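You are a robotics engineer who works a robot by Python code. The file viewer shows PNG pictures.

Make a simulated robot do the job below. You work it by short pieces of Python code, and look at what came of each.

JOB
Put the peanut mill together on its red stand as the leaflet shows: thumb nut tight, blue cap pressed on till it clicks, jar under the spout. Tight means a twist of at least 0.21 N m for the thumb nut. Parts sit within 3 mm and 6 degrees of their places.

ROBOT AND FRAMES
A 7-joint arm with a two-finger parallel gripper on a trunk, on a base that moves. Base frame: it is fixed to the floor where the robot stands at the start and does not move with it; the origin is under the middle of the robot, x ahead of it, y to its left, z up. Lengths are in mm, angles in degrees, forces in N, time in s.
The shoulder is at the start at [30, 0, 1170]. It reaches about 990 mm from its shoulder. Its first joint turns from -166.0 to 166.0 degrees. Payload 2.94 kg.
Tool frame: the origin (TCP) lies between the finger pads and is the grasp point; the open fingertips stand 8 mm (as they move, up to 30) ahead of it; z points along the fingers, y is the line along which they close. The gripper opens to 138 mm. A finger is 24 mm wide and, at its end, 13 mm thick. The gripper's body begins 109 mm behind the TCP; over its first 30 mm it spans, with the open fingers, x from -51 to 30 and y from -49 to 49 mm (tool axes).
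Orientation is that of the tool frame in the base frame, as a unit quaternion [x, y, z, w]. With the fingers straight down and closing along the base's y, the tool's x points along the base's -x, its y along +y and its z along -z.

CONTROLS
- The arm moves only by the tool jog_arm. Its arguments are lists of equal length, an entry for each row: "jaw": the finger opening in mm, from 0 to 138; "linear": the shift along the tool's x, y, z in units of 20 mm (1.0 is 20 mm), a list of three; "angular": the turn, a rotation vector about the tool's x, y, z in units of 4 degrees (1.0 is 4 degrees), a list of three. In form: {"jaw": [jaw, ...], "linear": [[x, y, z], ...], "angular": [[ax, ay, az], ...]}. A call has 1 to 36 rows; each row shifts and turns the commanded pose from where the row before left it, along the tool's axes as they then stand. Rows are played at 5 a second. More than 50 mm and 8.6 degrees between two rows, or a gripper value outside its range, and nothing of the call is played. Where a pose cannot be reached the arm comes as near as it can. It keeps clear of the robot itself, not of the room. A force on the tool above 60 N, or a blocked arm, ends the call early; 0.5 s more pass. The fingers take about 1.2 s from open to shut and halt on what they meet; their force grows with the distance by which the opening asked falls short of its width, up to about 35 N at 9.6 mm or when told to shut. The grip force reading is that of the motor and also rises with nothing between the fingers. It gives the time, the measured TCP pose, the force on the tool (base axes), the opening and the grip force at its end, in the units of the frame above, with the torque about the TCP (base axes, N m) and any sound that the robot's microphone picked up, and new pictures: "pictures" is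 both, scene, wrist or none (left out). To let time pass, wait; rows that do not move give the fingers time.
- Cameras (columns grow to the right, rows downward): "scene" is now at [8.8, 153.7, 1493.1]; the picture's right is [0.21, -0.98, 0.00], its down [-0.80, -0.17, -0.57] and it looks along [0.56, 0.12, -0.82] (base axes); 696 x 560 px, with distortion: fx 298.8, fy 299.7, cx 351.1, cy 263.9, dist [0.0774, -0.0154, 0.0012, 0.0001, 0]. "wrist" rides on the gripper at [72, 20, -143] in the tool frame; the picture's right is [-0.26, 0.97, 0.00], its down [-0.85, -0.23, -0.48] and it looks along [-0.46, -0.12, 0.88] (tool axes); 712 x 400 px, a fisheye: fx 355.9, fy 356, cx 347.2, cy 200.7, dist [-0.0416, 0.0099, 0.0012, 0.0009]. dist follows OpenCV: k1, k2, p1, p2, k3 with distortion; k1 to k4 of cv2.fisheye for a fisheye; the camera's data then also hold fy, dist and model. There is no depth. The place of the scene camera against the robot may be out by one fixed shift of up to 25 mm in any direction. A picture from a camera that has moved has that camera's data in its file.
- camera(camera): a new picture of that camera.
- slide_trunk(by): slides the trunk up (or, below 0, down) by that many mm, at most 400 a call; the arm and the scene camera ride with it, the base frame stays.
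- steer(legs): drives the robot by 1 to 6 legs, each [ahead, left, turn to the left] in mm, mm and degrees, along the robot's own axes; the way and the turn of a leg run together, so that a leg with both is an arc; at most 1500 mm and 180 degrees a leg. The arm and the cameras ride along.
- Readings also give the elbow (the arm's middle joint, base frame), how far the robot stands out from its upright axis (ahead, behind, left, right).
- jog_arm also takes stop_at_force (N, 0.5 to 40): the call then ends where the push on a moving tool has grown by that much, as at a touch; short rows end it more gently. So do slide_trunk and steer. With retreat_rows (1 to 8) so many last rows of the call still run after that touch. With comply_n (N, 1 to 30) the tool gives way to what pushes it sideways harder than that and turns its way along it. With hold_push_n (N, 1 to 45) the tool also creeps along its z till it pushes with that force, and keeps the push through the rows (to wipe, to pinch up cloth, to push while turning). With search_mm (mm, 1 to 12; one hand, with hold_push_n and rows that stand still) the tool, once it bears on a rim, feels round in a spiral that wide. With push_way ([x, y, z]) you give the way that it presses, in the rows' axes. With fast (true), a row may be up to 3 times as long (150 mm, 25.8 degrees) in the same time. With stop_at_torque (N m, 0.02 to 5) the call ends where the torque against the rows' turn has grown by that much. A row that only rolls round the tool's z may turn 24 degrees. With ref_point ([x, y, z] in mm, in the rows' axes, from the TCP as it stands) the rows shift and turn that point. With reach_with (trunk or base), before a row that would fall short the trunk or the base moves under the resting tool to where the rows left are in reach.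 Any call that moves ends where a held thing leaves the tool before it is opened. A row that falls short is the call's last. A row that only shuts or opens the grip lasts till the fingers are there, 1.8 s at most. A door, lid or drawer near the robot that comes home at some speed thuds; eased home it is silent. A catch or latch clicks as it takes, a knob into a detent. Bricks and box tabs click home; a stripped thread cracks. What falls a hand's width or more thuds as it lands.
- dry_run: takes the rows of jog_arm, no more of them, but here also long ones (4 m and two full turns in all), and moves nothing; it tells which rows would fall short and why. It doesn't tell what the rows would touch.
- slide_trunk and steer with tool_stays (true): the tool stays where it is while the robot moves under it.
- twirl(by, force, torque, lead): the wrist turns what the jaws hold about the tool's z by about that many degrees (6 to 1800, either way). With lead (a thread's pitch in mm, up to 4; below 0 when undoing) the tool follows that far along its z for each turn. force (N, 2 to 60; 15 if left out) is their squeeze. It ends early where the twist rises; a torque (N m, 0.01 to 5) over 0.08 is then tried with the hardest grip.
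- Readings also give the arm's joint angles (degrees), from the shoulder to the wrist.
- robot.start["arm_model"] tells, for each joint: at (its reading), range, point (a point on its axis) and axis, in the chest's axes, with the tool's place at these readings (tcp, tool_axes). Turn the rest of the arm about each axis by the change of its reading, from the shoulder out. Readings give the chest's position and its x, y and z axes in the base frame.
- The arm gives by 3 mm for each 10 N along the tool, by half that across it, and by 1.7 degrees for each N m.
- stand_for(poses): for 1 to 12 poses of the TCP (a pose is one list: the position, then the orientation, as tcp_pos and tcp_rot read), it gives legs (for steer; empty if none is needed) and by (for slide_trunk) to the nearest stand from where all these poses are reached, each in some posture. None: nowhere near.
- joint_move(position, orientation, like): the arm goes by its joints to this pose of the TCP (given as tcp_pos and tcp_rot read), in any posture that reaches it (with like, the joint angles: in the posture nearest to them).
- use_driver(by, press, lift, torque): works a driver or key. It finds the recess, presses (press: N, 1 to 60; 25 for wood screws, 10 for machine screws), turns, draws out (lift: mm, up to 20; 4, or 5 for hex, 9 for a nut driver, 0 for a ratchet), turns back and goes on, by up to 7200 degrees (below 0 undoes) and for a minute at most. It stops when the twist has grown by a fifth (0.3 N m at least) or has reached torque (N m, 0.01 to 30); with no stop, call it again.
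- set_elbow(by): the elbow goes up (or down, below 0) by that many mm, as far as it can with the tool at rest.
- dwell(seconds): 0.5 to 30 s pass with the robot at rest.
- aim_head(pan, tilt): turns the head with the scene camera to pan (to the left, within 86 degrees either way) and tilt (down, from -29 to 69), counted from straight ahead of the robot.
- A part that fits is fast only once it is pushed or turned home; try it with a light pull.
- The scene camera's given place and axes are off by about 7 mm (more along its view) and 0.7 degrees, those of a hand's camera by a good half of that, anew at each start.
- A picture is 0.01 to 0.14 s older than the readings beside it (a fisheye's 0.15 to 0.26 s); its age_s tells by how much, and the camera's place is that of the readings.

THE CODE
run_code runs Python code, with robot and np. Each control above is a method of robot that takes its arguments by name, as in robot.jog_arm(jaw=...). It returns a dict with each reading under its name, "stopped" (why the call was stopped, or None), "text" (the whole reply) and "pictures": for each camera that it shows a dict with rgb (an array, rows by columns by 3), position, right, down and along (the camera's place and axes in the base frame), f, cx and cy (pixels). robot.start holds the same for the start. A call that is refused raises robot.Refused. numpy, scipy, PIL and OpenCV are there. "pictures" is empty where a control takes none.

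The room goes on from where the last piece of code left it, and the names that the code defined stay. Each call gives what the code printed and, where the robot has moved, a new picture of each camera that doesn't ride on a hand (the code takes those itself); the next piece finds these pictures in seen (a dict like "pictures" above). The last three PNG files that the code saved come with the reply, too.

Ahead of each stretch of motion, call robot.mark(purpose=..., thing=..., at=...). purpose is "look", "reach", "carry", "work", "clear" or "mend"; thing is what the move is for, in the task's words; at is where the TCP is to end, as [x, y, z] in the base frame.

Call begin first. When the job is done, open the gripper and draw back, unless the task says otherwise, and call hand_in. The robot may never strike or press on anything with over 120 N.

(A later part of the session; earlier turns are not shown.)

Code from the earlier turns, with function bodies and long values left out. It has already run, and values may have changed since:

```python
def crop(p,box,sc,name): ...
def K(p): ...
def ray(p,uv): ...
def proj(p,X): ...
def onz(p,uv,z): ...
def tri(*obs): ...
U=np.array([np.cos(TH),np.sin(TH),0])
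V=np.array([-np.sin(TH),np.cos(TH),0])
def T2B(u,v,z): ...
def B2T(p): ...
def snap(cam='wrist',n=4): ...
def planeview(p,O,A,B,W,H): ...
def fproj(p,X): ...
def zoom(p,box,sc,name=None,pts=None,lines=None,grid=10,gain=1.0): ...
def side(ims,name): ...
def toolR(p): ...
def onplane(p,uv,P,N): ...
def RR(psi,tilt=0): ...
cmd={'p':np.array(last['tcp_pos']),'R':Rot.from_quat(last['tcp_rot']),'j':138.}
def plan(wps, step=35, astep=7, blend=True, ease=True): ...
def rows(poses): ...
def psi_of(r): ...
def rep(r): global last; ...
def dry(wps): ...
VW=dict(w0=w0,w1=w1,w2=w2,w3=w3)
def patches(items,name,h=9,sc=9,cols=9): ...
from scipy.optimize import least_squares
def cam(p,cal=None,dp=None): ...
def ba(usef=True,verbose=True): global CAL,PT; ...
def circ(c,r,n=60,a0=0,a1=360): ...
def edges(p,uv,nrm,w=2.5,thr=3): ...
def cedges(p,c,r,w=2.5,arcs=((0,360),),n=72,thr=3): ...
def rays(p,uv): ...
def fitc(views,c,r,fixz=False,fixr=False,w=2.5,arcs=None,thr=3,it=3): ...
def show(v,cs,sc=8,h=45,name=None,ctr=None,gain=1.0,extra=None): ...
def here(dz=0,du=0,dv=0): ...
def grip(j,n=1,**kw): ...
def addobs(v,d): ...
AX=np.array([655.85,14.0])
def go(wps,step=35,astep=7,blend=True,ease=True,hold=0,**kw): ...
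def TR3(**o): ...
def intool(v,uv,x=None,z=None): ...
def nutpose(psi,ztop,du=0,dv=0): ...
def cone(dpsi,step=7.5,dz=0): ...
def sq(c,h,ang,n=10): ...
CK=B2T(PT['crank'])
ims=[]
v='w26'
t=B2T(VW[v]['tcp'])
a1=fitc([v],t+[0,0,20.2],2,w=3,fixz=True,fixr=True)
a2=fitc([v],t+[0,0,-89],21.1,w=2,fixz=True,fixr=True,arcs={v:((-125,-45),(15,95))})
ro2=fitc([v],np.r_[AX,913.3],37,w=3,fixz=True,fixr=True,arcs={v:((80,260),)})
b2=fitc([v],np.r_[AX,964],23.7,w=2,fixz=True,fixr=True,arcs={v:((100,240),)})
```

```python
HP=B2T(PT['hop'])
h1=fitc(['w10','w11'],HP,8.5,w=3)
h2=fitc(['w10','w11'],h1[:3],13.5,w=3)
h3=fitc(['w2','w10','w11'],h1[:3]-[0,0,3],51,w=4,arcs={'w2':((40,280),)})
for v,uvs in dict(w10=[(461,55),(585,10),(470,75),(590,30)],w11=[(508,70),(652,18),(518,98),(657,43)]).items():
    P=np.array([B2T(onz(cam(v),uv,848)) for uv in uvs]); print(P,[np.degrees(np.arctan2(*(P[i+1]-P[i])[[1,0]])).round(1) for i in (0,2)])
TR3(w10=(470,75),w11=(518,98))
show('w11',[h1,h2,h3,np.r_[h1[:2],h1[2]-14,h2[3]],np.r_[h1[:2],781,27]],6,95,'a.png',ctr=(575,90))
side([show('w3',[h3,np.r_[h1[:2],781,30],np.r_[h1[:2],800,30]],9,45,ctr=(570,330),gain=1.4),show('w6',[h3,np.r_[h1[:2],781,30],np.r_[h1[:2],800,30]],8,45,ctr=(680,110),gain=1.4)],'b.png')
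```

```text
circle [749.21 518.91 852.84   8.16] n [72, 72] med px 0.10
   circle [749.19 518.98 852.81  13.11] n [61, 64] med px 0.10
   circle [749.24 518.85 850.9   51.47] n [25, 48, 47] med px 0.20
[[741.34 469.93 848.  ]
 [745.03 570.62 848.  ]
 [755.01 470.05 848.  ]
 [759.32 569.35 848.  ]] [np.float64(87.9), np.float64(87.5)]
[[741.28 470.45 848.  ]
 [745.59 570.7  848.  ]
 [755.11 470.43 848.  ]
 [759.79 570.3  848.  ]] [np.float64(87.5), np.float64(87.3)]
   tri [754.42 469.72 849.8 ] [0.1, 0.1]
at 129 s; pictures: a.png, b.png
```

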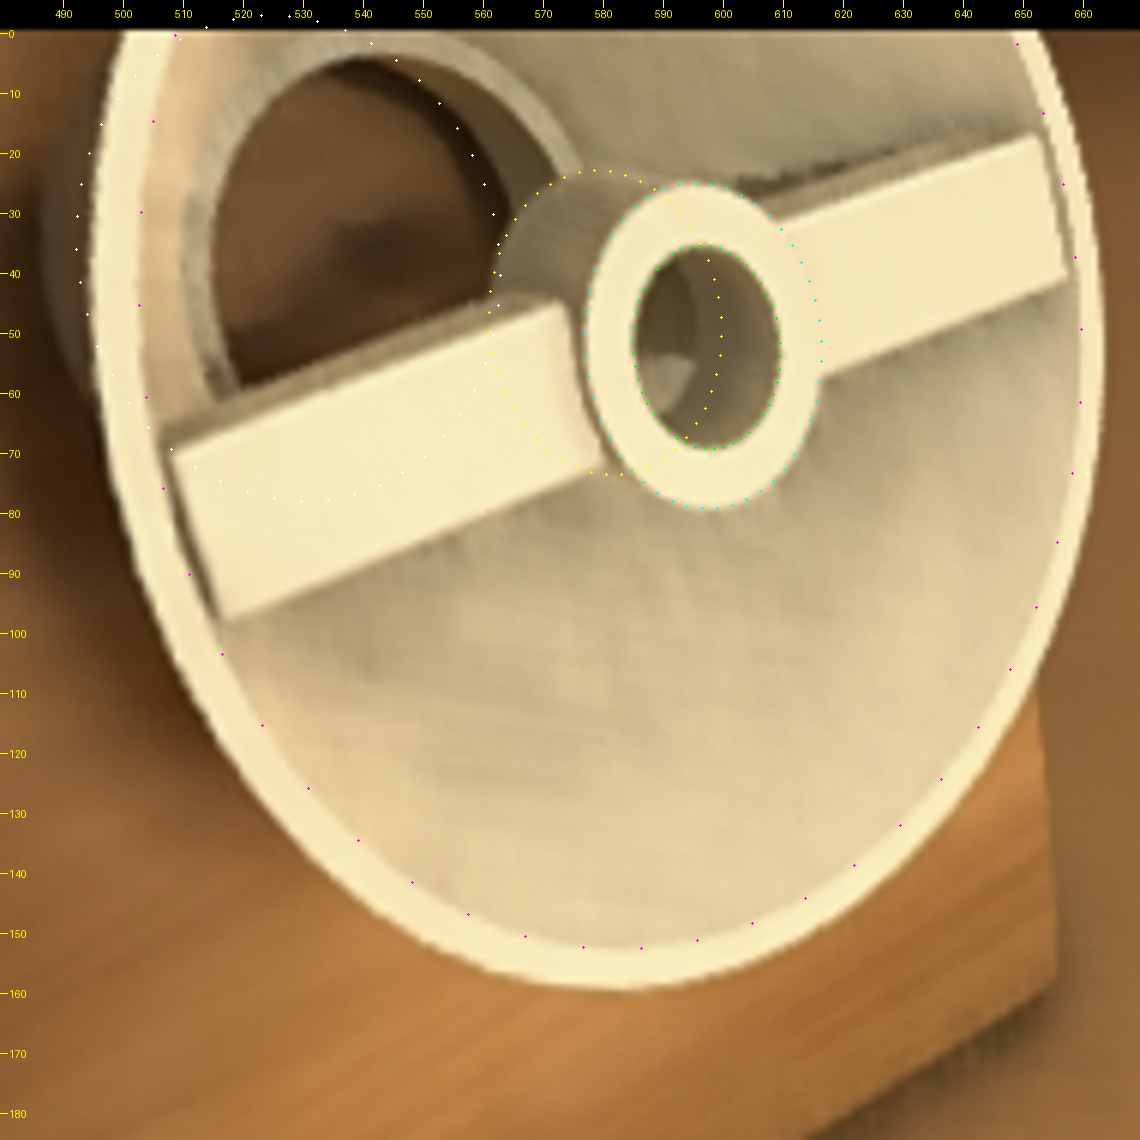

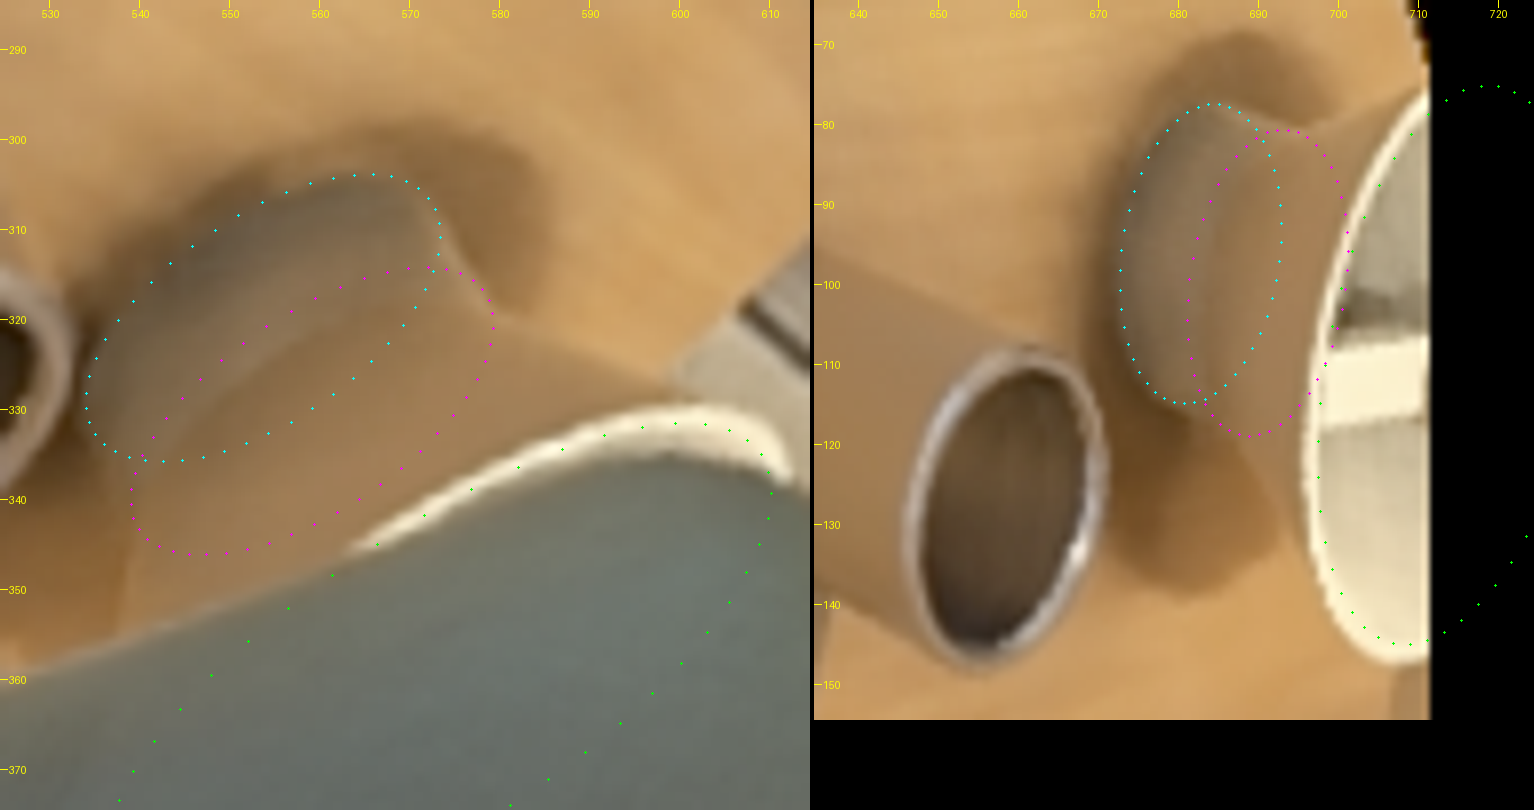

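```python
robot.mark(purpose='clear',thing='auger',at=T2B(657,14,1105).tolist())
grip(26)
go([((656.6,13.9,1105),RR(0),38)],step=25)
VW['w28']=snap()
robot.mark(purpose='reach',thing='hopper',at=T2B(749.2,518.9,866.5).tolist())
go([((740,230,1110),RR(40),38),((749,515,1020),RR(85),38),((749.2,518.9,905),RR(87.5),38)])
VW['w29']=snap()
a1=fitc(['w28'],(656.8,13.6,1056),2,w=4,fixz=True,fixr=True)
b3=fitc(['w28'],np.r_[657,13.6,964],26.7,w=2,fixz=True,arcs={'w28':((40,300),)})
g1=fitc(['w29'],h1[:3],8.16,w=3,fixz=True)
g3=fitc(['w29'],np.r_[g1[:2],850.9],51.47,w=2,fixz=True,arcs={'w29':((170,340),)})
side([show('w28',[a1,b3],6,55,ctr=(345,120),extra=[sq(a1[:3]-[0,0,10.6],3.6,0)]),show('w29',[g1,g3],4,100)],'a.png')
```

```text
t 129.2 tcp [ 655.93   14.04 1035.1 ] cmd [ 656.6   13.9 1034.9] psi -0.2 zax [  0.09  -0.13 -57.3 ] F [-0.51  0.07 -0.4 ] M [0.02 0.03 0.  ] grip 26.5 0.1 stop None
   q [19.3, 31.3, -5.3, 90.1, 3.1, 58.6, -25.0] elbow [ 367.01  149.52 1462.  ]
   >> mean force: [0.08, -0.1, -0.46]
   >> joints allow a turn about the tool's z of: [240.0, -190.0]
t 130.6 tcp [ 656.28   14.77 1104.3 ] cmd [ 656.6   13.9 1105. ] psi -0.2 zax [  0.09  -0.13 -57.3 ] F [-1.13  1.02 -0.1 ] M [-0.05 -0.02  0.01] grip 38.2 0.0 stop None
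   q [19.1, 27.2, -5.6, 84.6, 2.6, 68.1, -24.5] elbow [ 349.97  156.24 1474.6 ]
   >> joints allow a turn about the tool's z of: [230.0, -160.0]
t 135.2 tcp [747.76 518.95 904.9 ] cmd [749.2 518.9 905. ] psi 87.4 zax [  0.19   0.13 -57.3 ] F [ 0.16 -0.48  0.6 ] M [ 0.    0.   -0.02] grip 38.2 0.1 stop None
   q [-19.4, 61.8, 15.5, 58.0, -15.6, 61.9, -52.9] elbow [ 470.74  341.19 1310.1 ]
   >> joints allow a turn about the tool's z of: [250.0, -130.0]
   circle [ 655.95   13.29 1056.      2.  ] n [71] med px 0.49
   circle [655.65  14.47 964.    26.22] n [52] med px 0.11
   circle [748.81 518.47 852.84   8.1 ] n [72] med px 0.11
   circle [748.84 518.52 850.9   51.56] n [34] med px 0.12
at 135 s; pictures: scene, a.png
```

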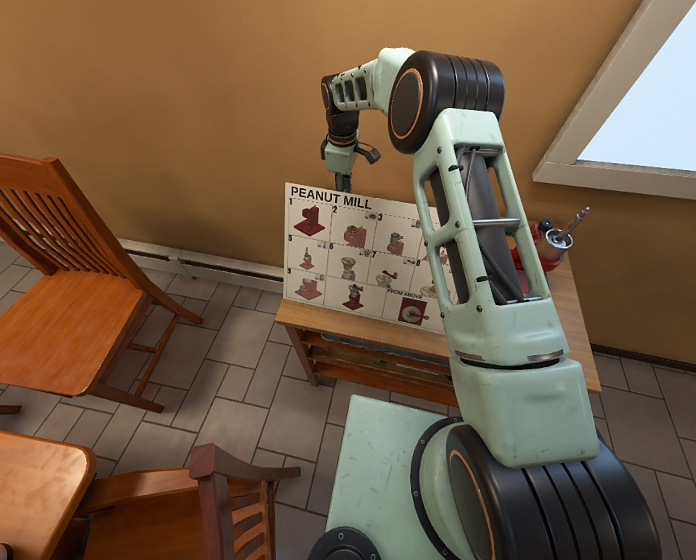

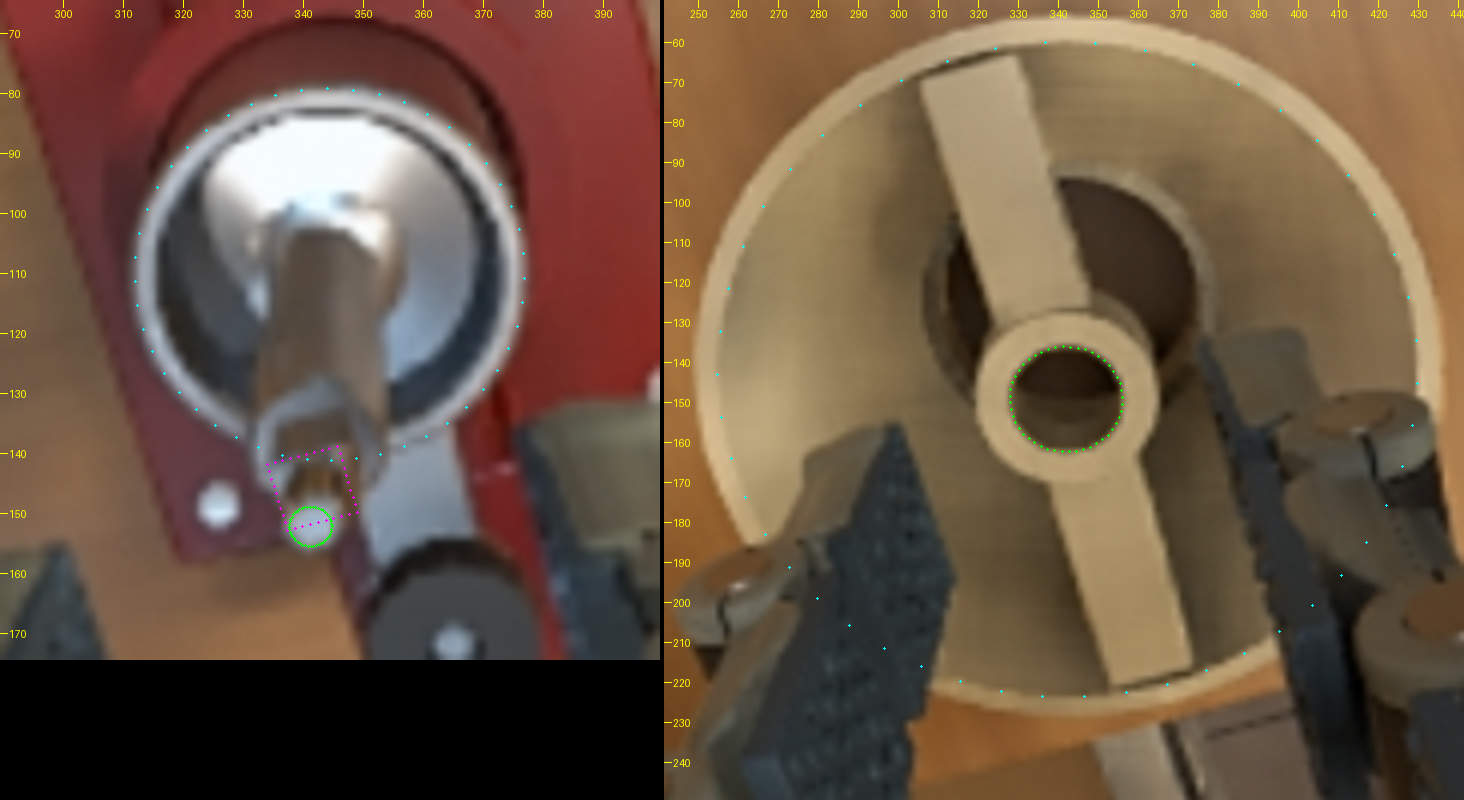

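```python
go([((749.9,518.5,866.5),RR(87.5),38)],step=12)
grip(14,2)
VW['w30']=snap(n=3); t=B2T(VW['w30']['tcp'])
g1=fitc(['w30'],np.r_[t[:2],852.8],8.16,w=3,fixz=True); print(g1[:3]-t)
g3=fitc(['w30'],np.r_[g1[:2],850.9],51.5,w=2,fixr=True,arcs={'w30':((170,340),)})
show('w30',[g1,g3],4,115,'a.png')
```

```text
t 136.4 tcp [748.93 519.61 866.9 ] cmd [749.9 518.5 866.5] psi 87.4 zax [  0.19   0.13 -57.3 ] F [ 0.57 -0.51  0.3 ] M [-0.01  0.    0.  ] grip 38.2 0.1 stop None
   q [-19.6, 65.3, 15.0, 57.4, -16.0, 58.9, -52.8] elbow [ 481.49  347.68 1290.4 ]
   >> joints allow a turn about the tool's z of: [250.0, -130.0]
t 137.4 tcp [749.03 519.58 867.2 ] cmd [749.9 518.5 866.5] psi 87.4 zax [  0.19   0.13 -57.3 ] F [ 0.54  0.66 -0.2 ] M [0.05 0.05 0.05] grip 25.8 34.9 stop None
   q [-19.6, 65.3, 15.0, 57.4, -16.0, 58.9, -52.8] elbow [ 481.49  347.68 1290.4 ]
   >> mean force: [0.15, 0.22, 0.19]
   >> joints allow a turn about the tool's z of: [250.0, -130.0]
   circle [749.1  519.73 852.8    8.24] n [72] med px 0.11
[  0.07   0.15 -14.4 ]
   circle [748.95 519.38 851.19  51.5 ] n [34] med px 0.11
at 137 s; pictures: scene, a.png
```

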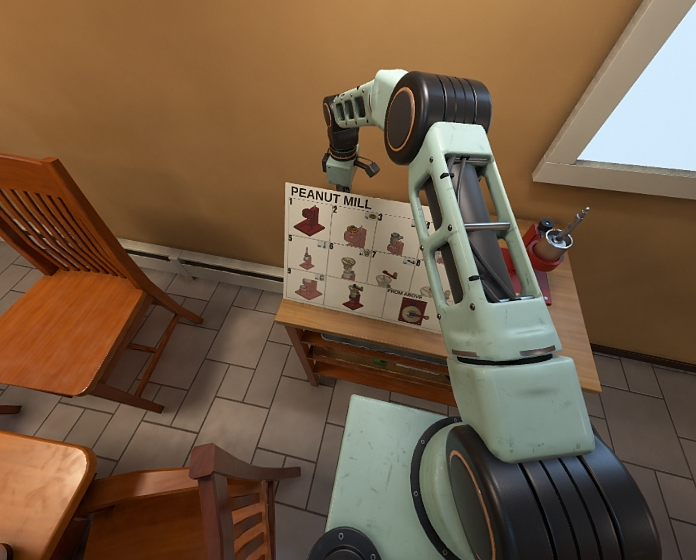

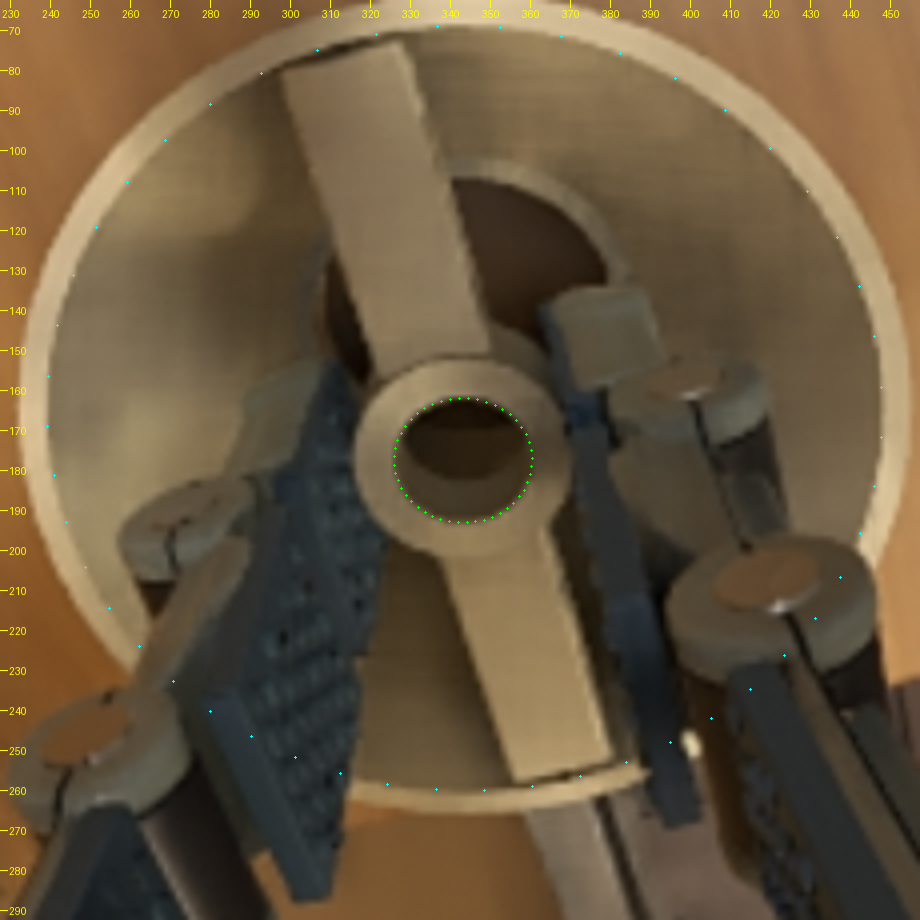

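```python
robot.mark(purpose='carry',thing='hopper',at=T2B(656.2,13.8,1035).tolist())
go([((750,518.5,1010),RR(87.5),14),((735,170,1175),RR(90),14),((657,15,1190),RR(90),14),((656.3,13.8,1150),RR(90),14)])
VW['w31']=snap(n=2)
r=go([((656.3,13.8,1092),RR(90),14)],step=15,hold=1)
VW['w32']=snap(); t=B2T(VW['w32']['tcp'])
g1=fitc(['w32'],t+[0,0,-14.4],8.2,w=3,fixz=True); print(g1[:3]-t)
g3=fitc(['w32'],t+[0,0,-16],51.5,w=2,fixr=True,arcs={'w32':((170,340),)}); print(g3[:3]-t)
A=[np.r_[656.3,13.3,1056,2],np.r_[656.3,13.3,1033,7.5],np.r_[656.3,13.8,964,26.5]]
side([show('w31',A,5,70,ctr=(345,140)),show('w32',A+[g1],5,70,ctr=(345,140))],'a.png')
```

```text
t 142.4 tcp [ 656.9    12.24 1149.3 ] cmd [ 656.3   13.8 1150. ] psi 90.3 zax [ -0.07   0.09 -57.3 ] F [ 0.38  0.5  -0.2 ] M [-0.02  0.02  0.01] grip 25.8 35.0 stop None
   q [32.9, 26.4, 13.7, 79.0, -6.2, 75.4, -108.9] elbow [ 326.5   129.03 1477.4 ]
   >> joints allow a turn about the tool's z of: [300.0, -70.0]
t 144.0 tcp [ 656.24   12.46 1090.9 ] cmd [ 656.3   13.8 1092. ] psi 90.3 zax [ -0.07   0.09 -57.3 ] F [ 0.03 -1.17 -1.5 ] M [ 0.03  0.01 -0.02] grip 25.8 34.7 stop None
   q [32.9, 28.4, 13.4, 85.7, -6.8, 66.7, -108.3] elbow [ 337.88  119.9  1473.3 ]
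   >> joints allow a turn about the tool's z of: [320.0, -70.0]
   circle [ 656.2    12.54 1076.5     8.24] n [72] med px 0.11
[ -0.04   0.08 -14.4 ]
   circle [ 656.08   12.22 1074.89   51.5 ] n [34] med px 0.11
[ -0.16  -0.24 -16.01]
at 144 s; pictures: scene, a.png
```

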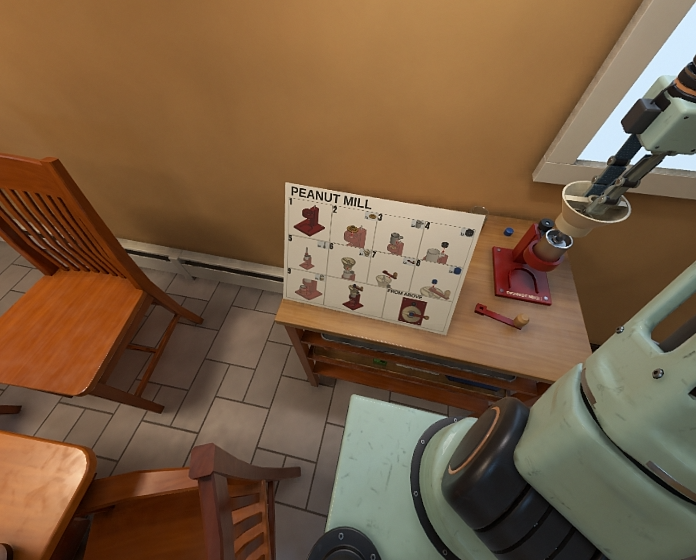

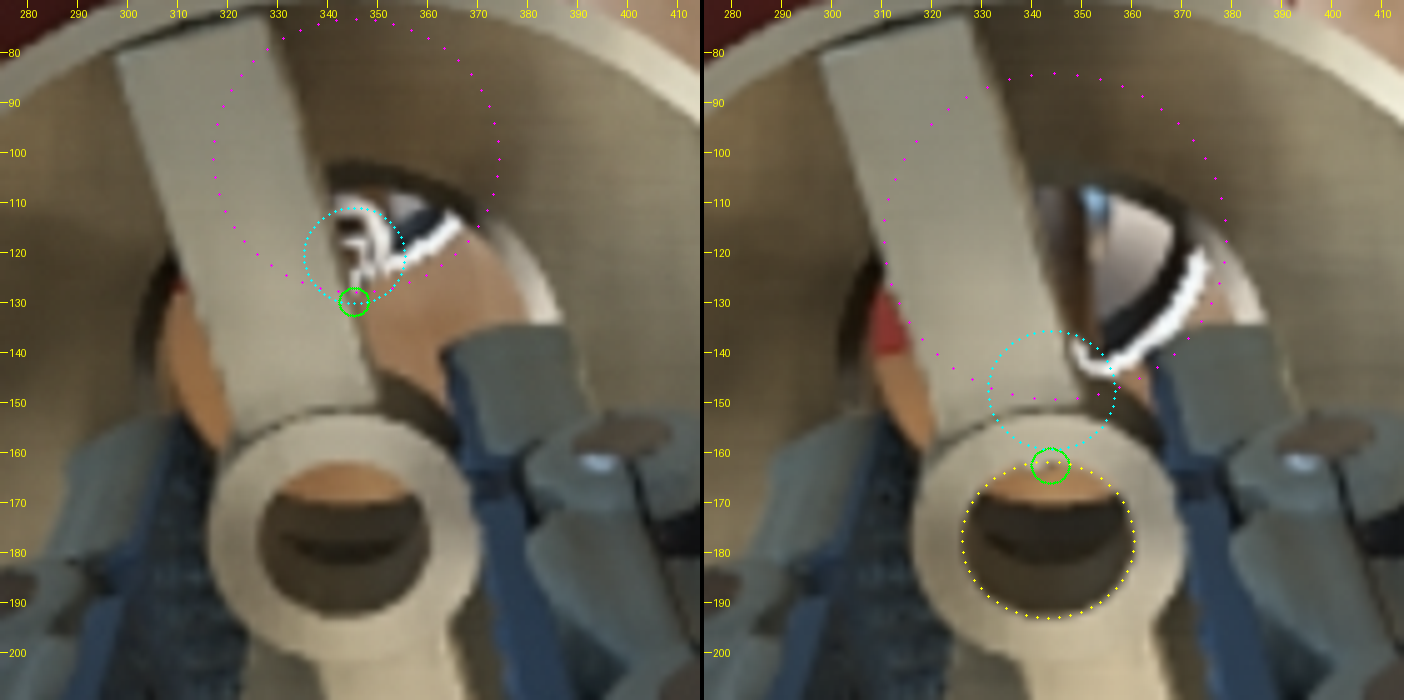

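```python
r=go([((657.2,13.8,1069),RR(90),14)],step=6,stop_at_force=5)
VW['w33']=snap(); t=B2T(VW['w33']['tcp'])
g1=fitc(['w33'],t+[0,0,-14.4],8.2,w=2,fixz=True); print(g1[:3]-t)
a1=fitc(['w33'],np.r_[t[:2],1055.8],2,w=3,fixz=True,fixr=True); print(a1[:3]-t)
show('w33',[a1,g1,np.r_[t[:2],964,26.5]],9,55,'a.png',ctr=(345,155))
```

```text
t 145.7 tcp [ 657.12   12.58 1067.  ] cmd [ 657.2   13.8 1069. ] psi 90.3 zax [ -0.07   0.09 -57.3 ] F [-0.03 -0.09 -1.1 ] M [ 0.03  0.01 -0.02] grip 25.8 34.2 stop None
   q [32.7, 30.0, 13.2, 87.2, -7.2, 63.7, -108.0] elbow [ 344.8   118.83 1463.6 ]
   >> joints allow a turn about the tool's z of: [320.0, -100.0]
   circle [ 657.09   12.66 1052.6     8.22] n [68] med px 0.11
[ -0.04   0.07 -14.4 ]
   circle [ 656.26   11.36 1055.8     2.  ] n [56] med px 0.18
[ -0.87  -1.22 -11.2 ]
at 146 s; pictures: scene, a.png
```

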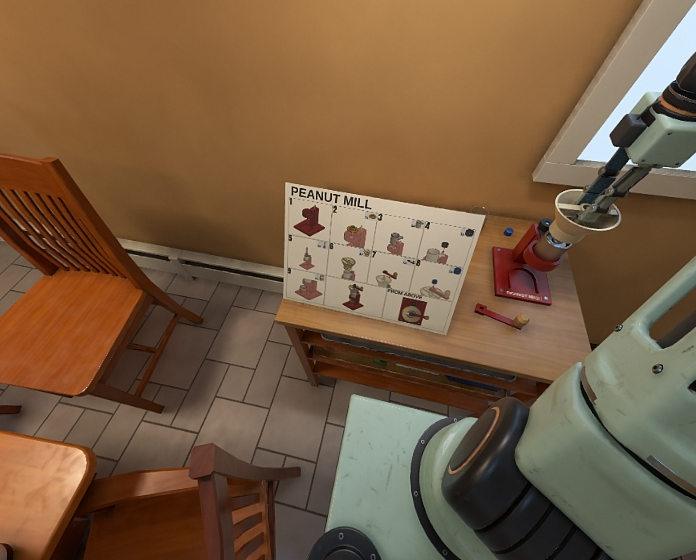

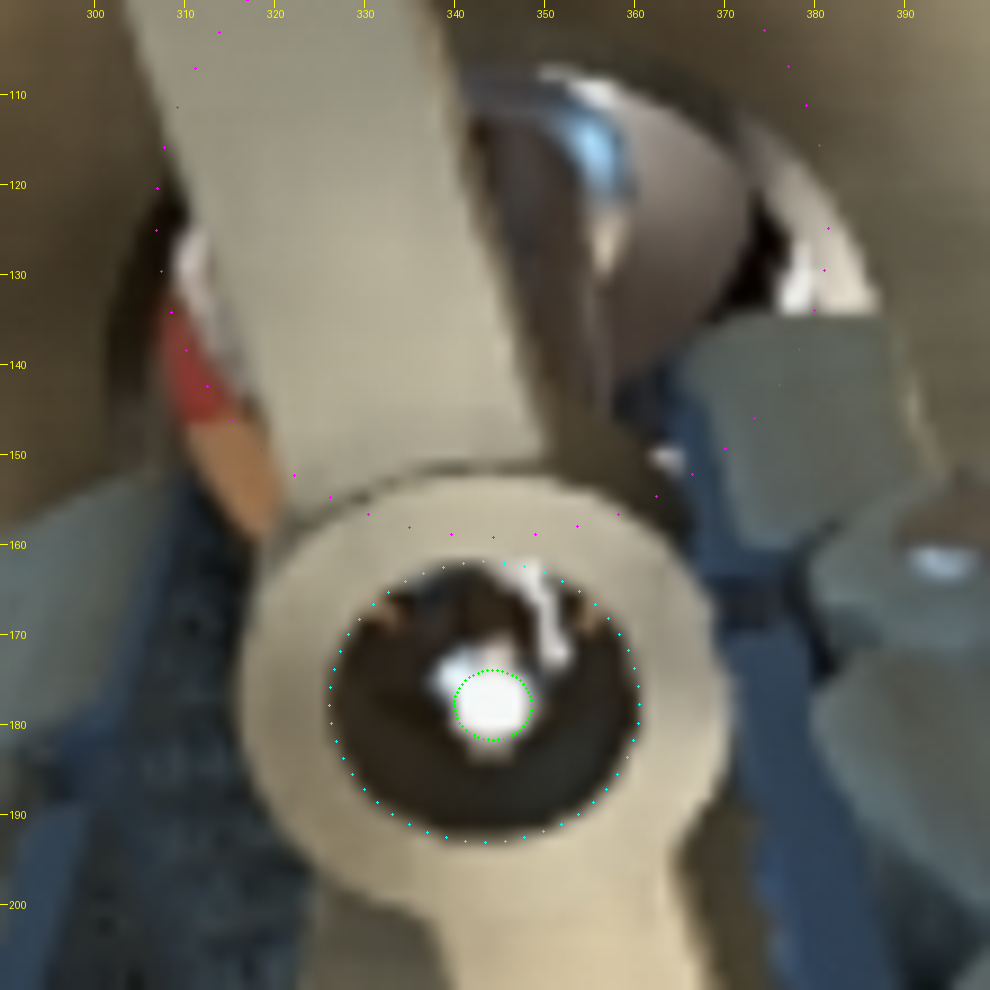

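```python
go([((656.8,13.5,1066),RR(90),14)],ease=False)
r=go([((656.8,13.5,1022),RR(90),14)],step=2.5,ease=False,stop_at_force=7)
VW['w34']=snap(); t=B2T(VW['w34']['tcp'])
g3=fitc(['w34'],t+[0,0,-16],51.5,w=2,fixr=True,arcs={'w34':((170,340),)}); print(g3[:3]-t)
a1=fitc(['w34'],np.r_[t[:2],1055.8],2,w=3,fixz=True,fixr=True); print(a1[:3]-t)
sc=snap('scene',2)
side([show('w34',[a1,g3],4,100,ctr=(345,155)),zoom(sc,(510,180,630,290),7)],'a.png')
```

```text
t 146.3 tcp [ 656.84   13.31 1065.7 ] cmd [ 656.8   13.5 1066. ] psi 90.3 zax [ -0.07   0.09 -57.3 ] F [ 0.73  1.23 -1.1 ] M [ 0.03 -0.    0.02] grip 25.8 35.4 stop None
   q [32.7, 30.1, 13.1, 87.4, -7.3, 63.3, -108.0] elbow [ 347.5   115.27 1465.8 ]
   >> joints allow a turn about the tool's z of: [320.0, -100.0]
t 149.8 tcp [ 657.47   12.99 1036.9 ] cmd [ 656.8   13.5 1036.3] psi 90.3 zax [  0.03   0.16 -57.3 ] F [-0.35  0.22  0.6 ] M [ 0.02 -0.05 -0.01] grip 25.8 34.5 stop stopped in row 15: the force on the tool changed by as much as was asked; the commanded pose now lies on the row's line, as far along as the tool got
   q [32.5, 31.9, 12.9, 89.6, -7.8, 59.3, -107.5] elbow [ 352.28  109.75 1457.7 ]
   >> joints allow a turn about the tool's z of: [330.0, -100.0]
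   >> stopped in row 15: the force on the tool changed by as much as was asked; the commanded pose now lies on the row's line, as far along as the tool got
   circle [ 657.35   12.79 1020.9    51.5 ] n [34] med px 0.11
[ -0.12  -0.2  -16.  ]
   circle [ 656.58   12.33 1055.8     2.  ] n [69] med px 0.53
[-0.89 -0.66 18.9 ]
at 150 s; pictures: scene, a.png
```

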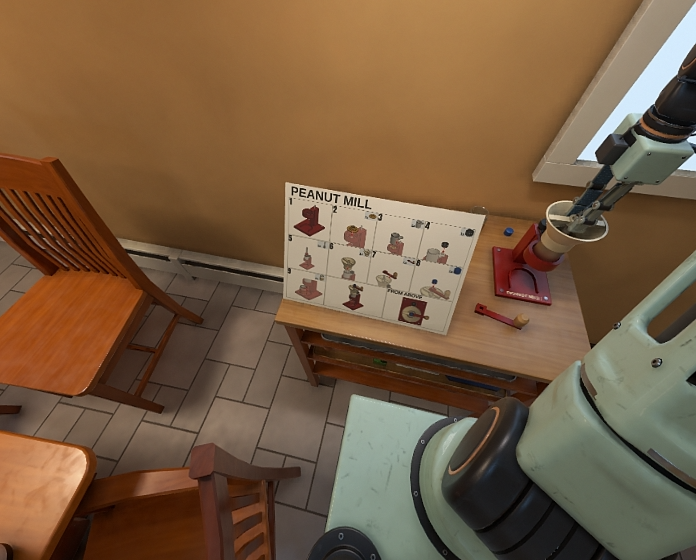

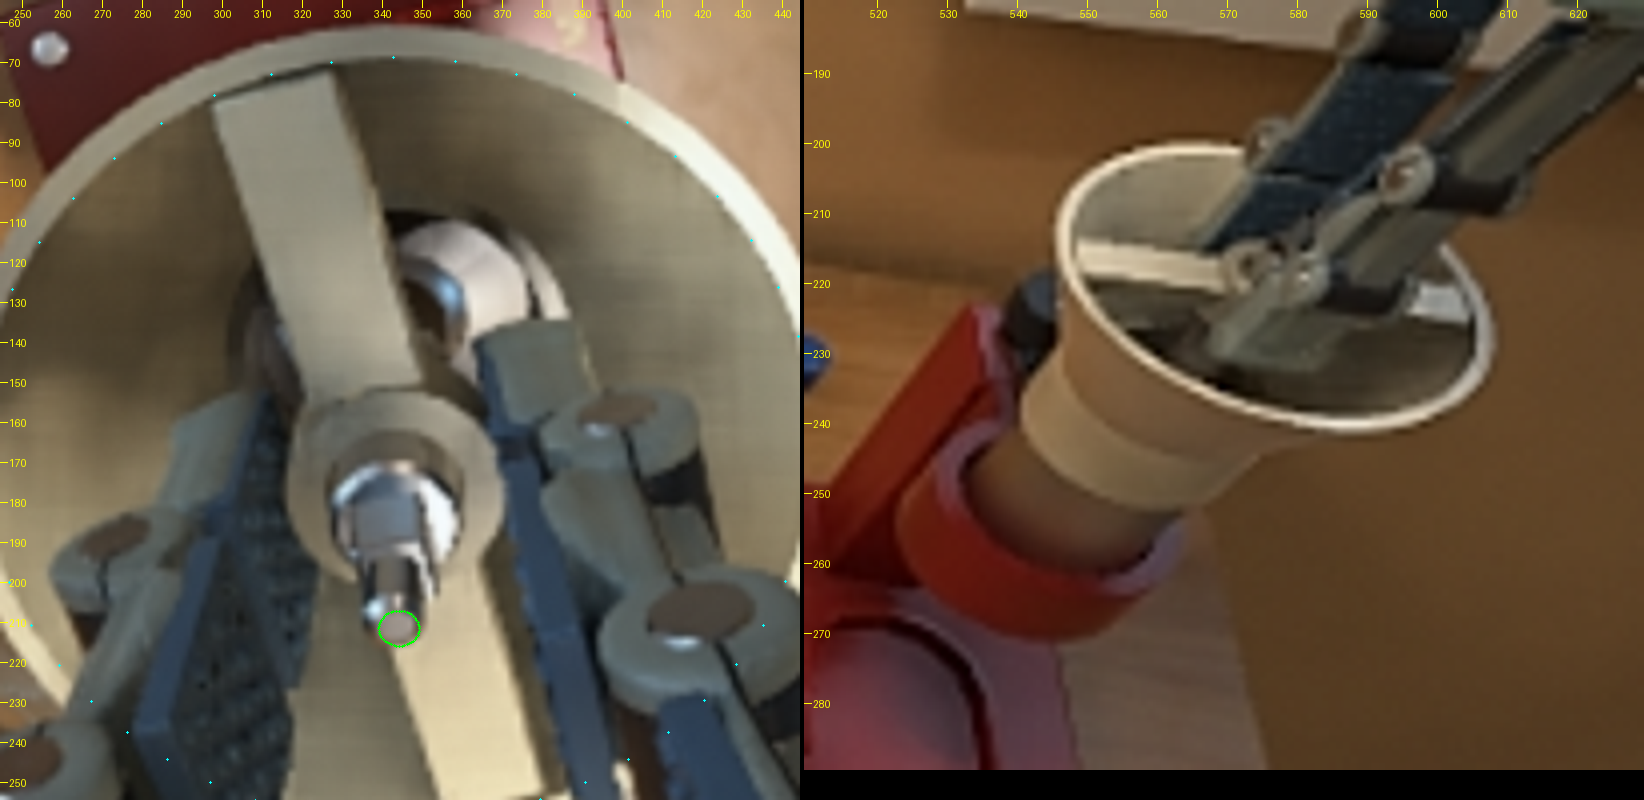

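```python
HH=[np.r_[760,260,793,34.2],np.r_[760,260,781,34.2],np.r_[760,260,793,4.5]]
side([show(v,HH,7,36) for v in ('w26','w27','w28')],'a.png')
hb=fitc(['w3','w4'],(715.4,157.5,797),6.6,w=2)
hd=fitc(['w2','w3','w4'],(715.4,157.5,785),26.9,w=2)
c=cam('w22')
side([show('w22',[np.r_[CK,4],np.r_[524.1,35,827.7,7]],7,55,ctr=(107,155),extra=[sq(CK,11,-14)],gain=1.5),show('w17',[np.r_[CK,4],np.r_[524.1,35,827.7,7]],7,55,ctr=(535,55),extra=[sq(CK,11,-14)],gain=1.5)],'b.png')
zoom(sc,(570,70,696,240),6,'c.png')
```

```text
circle [715.82 157.62 798.85   6.92] n [72, 72] med px 0.12
   circle [715.87 157.56 784.91  26.92] n [72, 71, 55] med px 0.20
at 150 s; pictures: a.png, b.png, c.png
```

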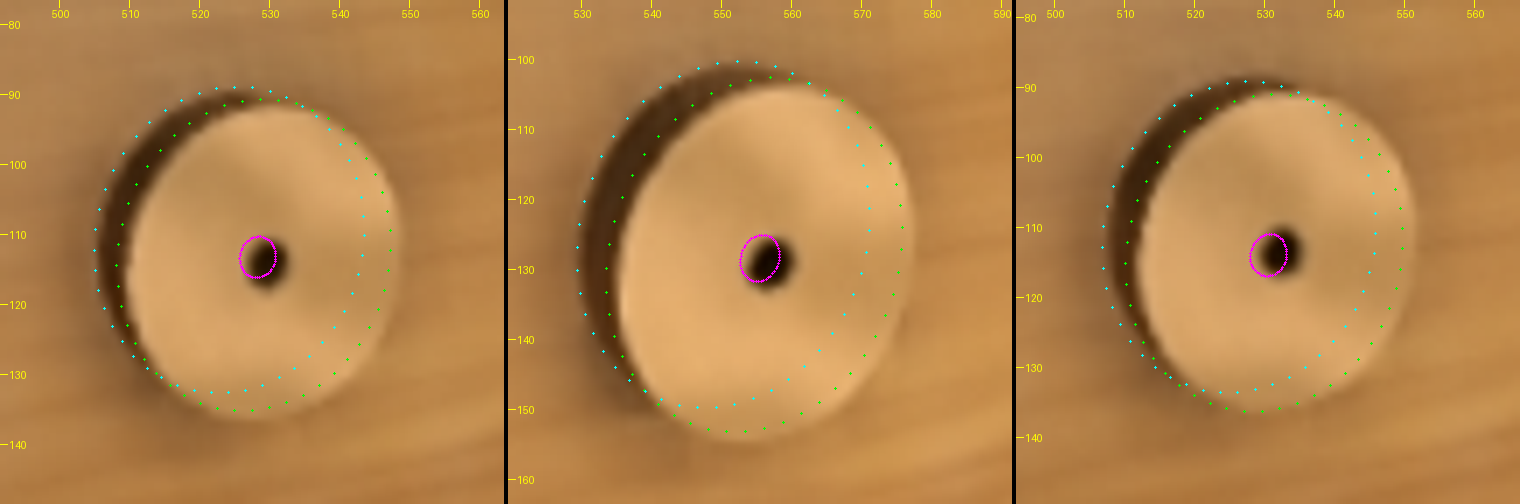

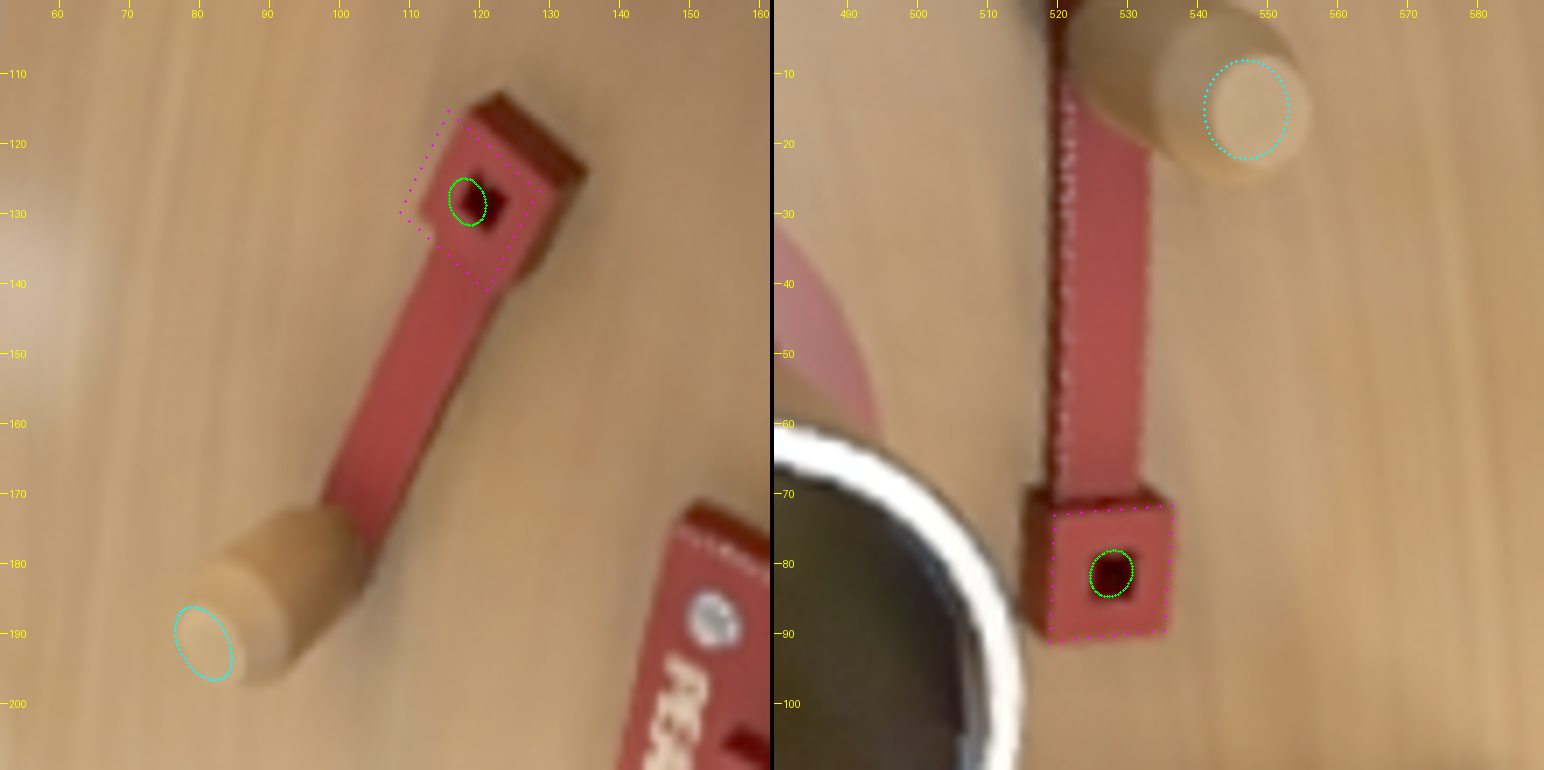

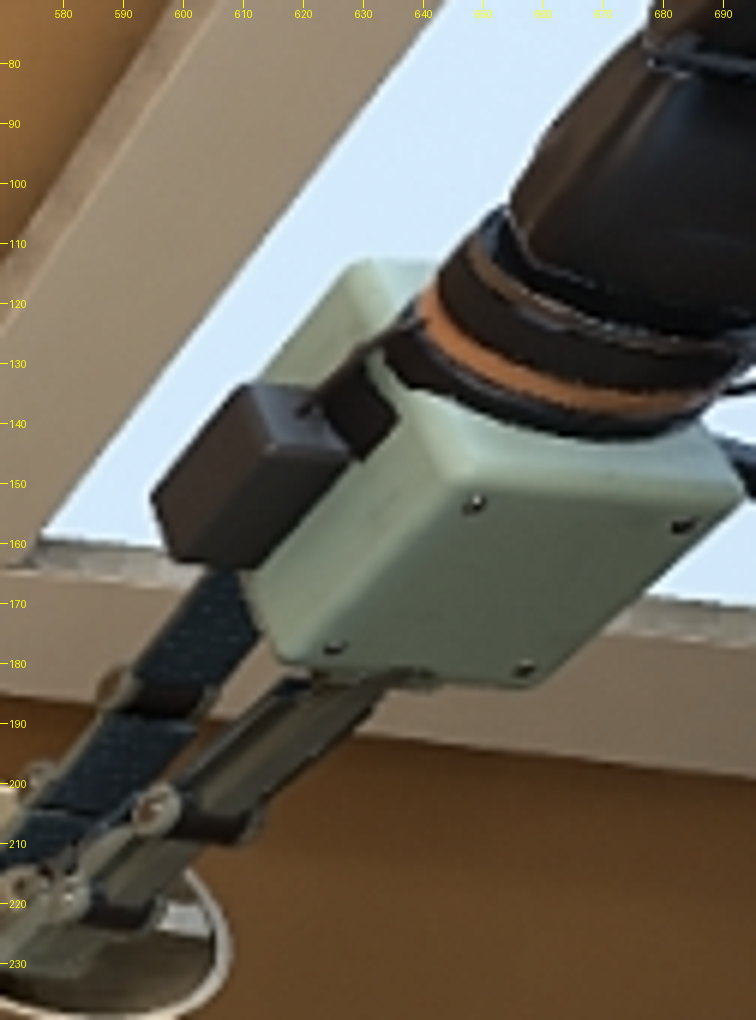

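```python
robot.mark(purpose='clear',thing='hopper',at=T2B(657,14,1110).tolist())
grip(35)
robot.mark(purpose='reach',thing='crank',at=T2B(544.6,117.8,813).tolist())
go([((656.8,13.5,1125),RR(90),38),((547,115,1090),RR(78),38),((544.6,117.8,850),RR(75.8),38)])
VW['w35']=snap(); v='w35'
def fitsq(v,c,h,ang,w=3,sides=(0,1,2,3),it=3,span=0.7,thr=2):
    p=cam(v); x=np.array([c[0],c[1],h,ang],float); z=c[2]
    for k in range(it):
        E=[]
        for s in sides:
            a=np.radians(x[3]+90*s); e1=np.cos(a)*U+np.sin(a)*V; e2=-np.sin(a)*U+np.cos(a)*V
            P=T2B(x[0],x[1],z)+x[2]*(e1+np.linspace(-span,span,12)[:,None]*e2); uv=fproj(p,P); t=fproj(p,P+0.1*e2)-uv; t/=np.linalg.norm(t,axis=1)[:,None]
            e=edges(p,uv,np.stack([t[:,1],-t[:,0]],1),w if k==0 else 1.5,thr)
            if len(e): E.append((s,np.array([B2T(onz(p,q,z))[:2] for q in e])))
        def res(y): return np.concatenate([(Q-y[:2])@np.array([np.cos(np.radians(y[3]+90*s)),np.sin(np.radians(y[3]+90*s))])-y[2] for s,Q in E])
        s_=least_squares(res,x,loss='cauchy',f_scale=0.15); x=s_.x
    print('   square',x,[len(q) for _,q in E],'med %.2f'%np.median(np.abs(s_.fun))); return x
k1=fitsq(v,CK,4,-14.2); k2=fitsq(v,np.r_[k1[:2],793],11,-14.2,sides=(0,1,2))
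kn=fitc([v],(523.5,35,827.7),7,w=3,fixz=True); print(np.degrees(np.arctan2(k1[1]-kn[1],k1[0]-kn[0])))
show(v,[kn],6,85,'a.png',ctr=(335,90),extra=[sq(np.r_[k[:2],793],k[2],k[3]) for k in (k1,k2)],gain=1.3)
```

```text
t 150.3 tcp [ 656.55   11.83 1034.8 ] cmd [ 656.8   13.5 1036.3] psi 90.3 zax [  0.03   0.16 -57.3 ] F [ 0.5  -0.38 -0.2 ] M [0.01 0.04 0.01] grip 35.1 0.1 stop None
   q [32.6, 32.0, 12.9, 89.5, -7.8, 59.4, -107.6] elbow [ 352.67  111.2  1458.6 ]
   >> mean force: [0.31, -0.03, -0.05]
   >> joints allow a turn about the tool's z of: [330.0, -100.0]
t 153.9 tcp [543.54 116.8  849.6 ] cmd [544.6 117.8 850. ] psi 76.2 zax [  0.1    0.06 -57.3 ] F [-0.28  0.1   0.2 ] M [0.02 0.03 0.01] grip 38.1 0.1 stop None
   q [22.5, 36.7, 7.6, 123.7, -12.7, 20.2, -80.4] elbow [ 391.81  130.78 1436.8 ]
   >> joints allow a turn about the tool's z of: [320.0, -140.0]
   square [544.62 116.69   4.19 -13.19] [12, 12, 12, 12] med 0.06
   square [544.84 116.97  11.2  -14.98] [12, 12, 9] med 0.12
   circle [523.06  33.67 827.7    8.08] n [35] med px 0.11
75.44534719592274
at 154 s; pictures: scene, a.png
```

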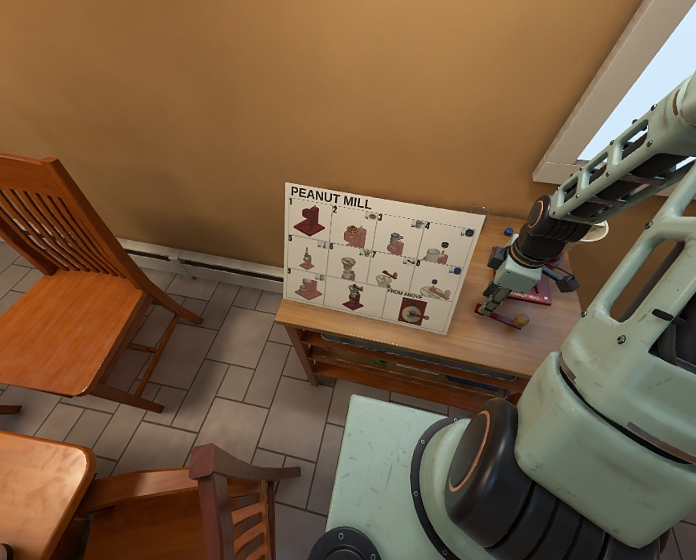

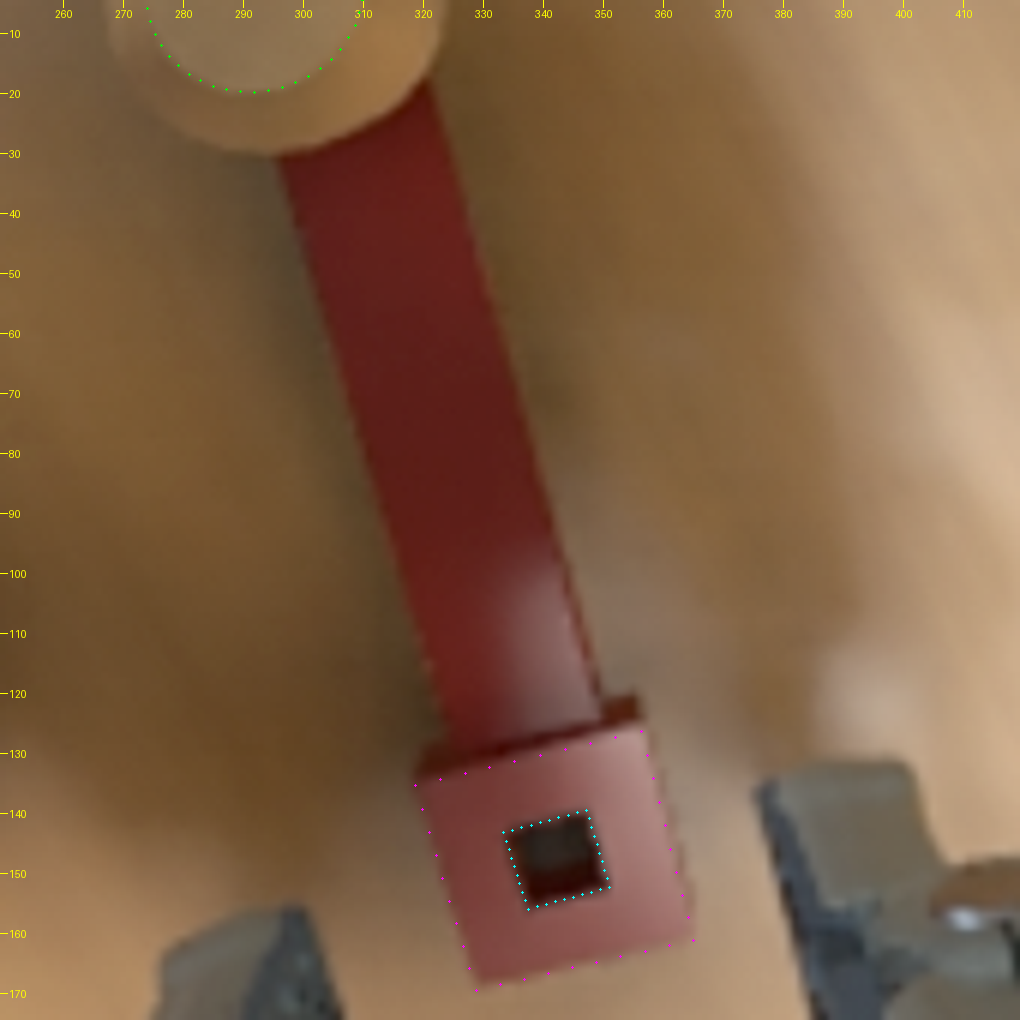

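```python
go([((545.5,117.8,822),RR(75.2),36)],step=12,ease=False)
r=go([((545.5,117.8,814),RR(75.2),36)],step=3,ease=False,stop_at_force=4)
grip(8,2)
VW['w36']=snap(n=3); v='w36'; t=B2T(VW[v]['tcp'])
k1=fitsq(v,np.r_[t[:2],793],4.2,-14.2); print(k1[:2]-t[:2],793-t[2]); KZ=793-t[2]
show(v,[np.r_[k1[:2],793,1]],5,95,'a.png',ctr=(335,105),extra=[sq(np.r_[k1[:2],793],k1[2],k1[3])],gain=1.3)
```

```text
t 155.1 tcp [544.34 117.9  821.8 ] cmd [545.5 117.8 822. ] psi 75.1 zax [  0.15   0.21 -57.3 ] F [ 0.41 -0.67  0.8 ] M [-0.03  0.02 -0.05] grip 35.3 0.0 stop None
   q [21.2, 41.0, 6.2, 122.5, -13.1, 17.1, -78.9] elbow [ 409.34  132.98 1418.2 ]
   >> joints allow a turn about the tool's z of: [320.0, -140.0]
t 156.0 tcp [546.33 117.55 814.  ] cmd [545.5 117.8 814. ] psi 75.1 zax [  0.15   0.21 -57.3 ] F [0.2  1.83 0.4 ] M [0.02 0.02 0.  ] grip 35.3 0.0 stop None
   q [20.9, 42.2, 5.8, 122.1, -13.3, 16.2, -78.7] elbow [ 416.42  131.11 1414.1 ]
   >> joints allow a turn about the tool's z of: [320.0, -140.0]
t 157.0 tcp [546.23 117.58 814.  ] cmd [545.5 117.8 814. ] psi 75.1 zax [  0.15   0.21 -57.3 ] F [-0.31  0.63  0.9 ] M [ 0.05 -0.04  0.  ] grip 23.1 35.0 stop None
   q [20.9, 42.2, 5.8, 122.1, -13.3, 16.2, -78.6] elbow [ 416.42  131.11 1414.1 ]
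   >> mean force: [-0.24, -0.15, 0.39]
   >> joints allow a turn about the tool's z of: [320.0, -140.0]
   square [545.88 117.21   4.2  -15.84] [7, 12, 12, 12] med 0.10
[-0.35 -0.37] -21.0
at 157 s; pictures: scene, a.png
```

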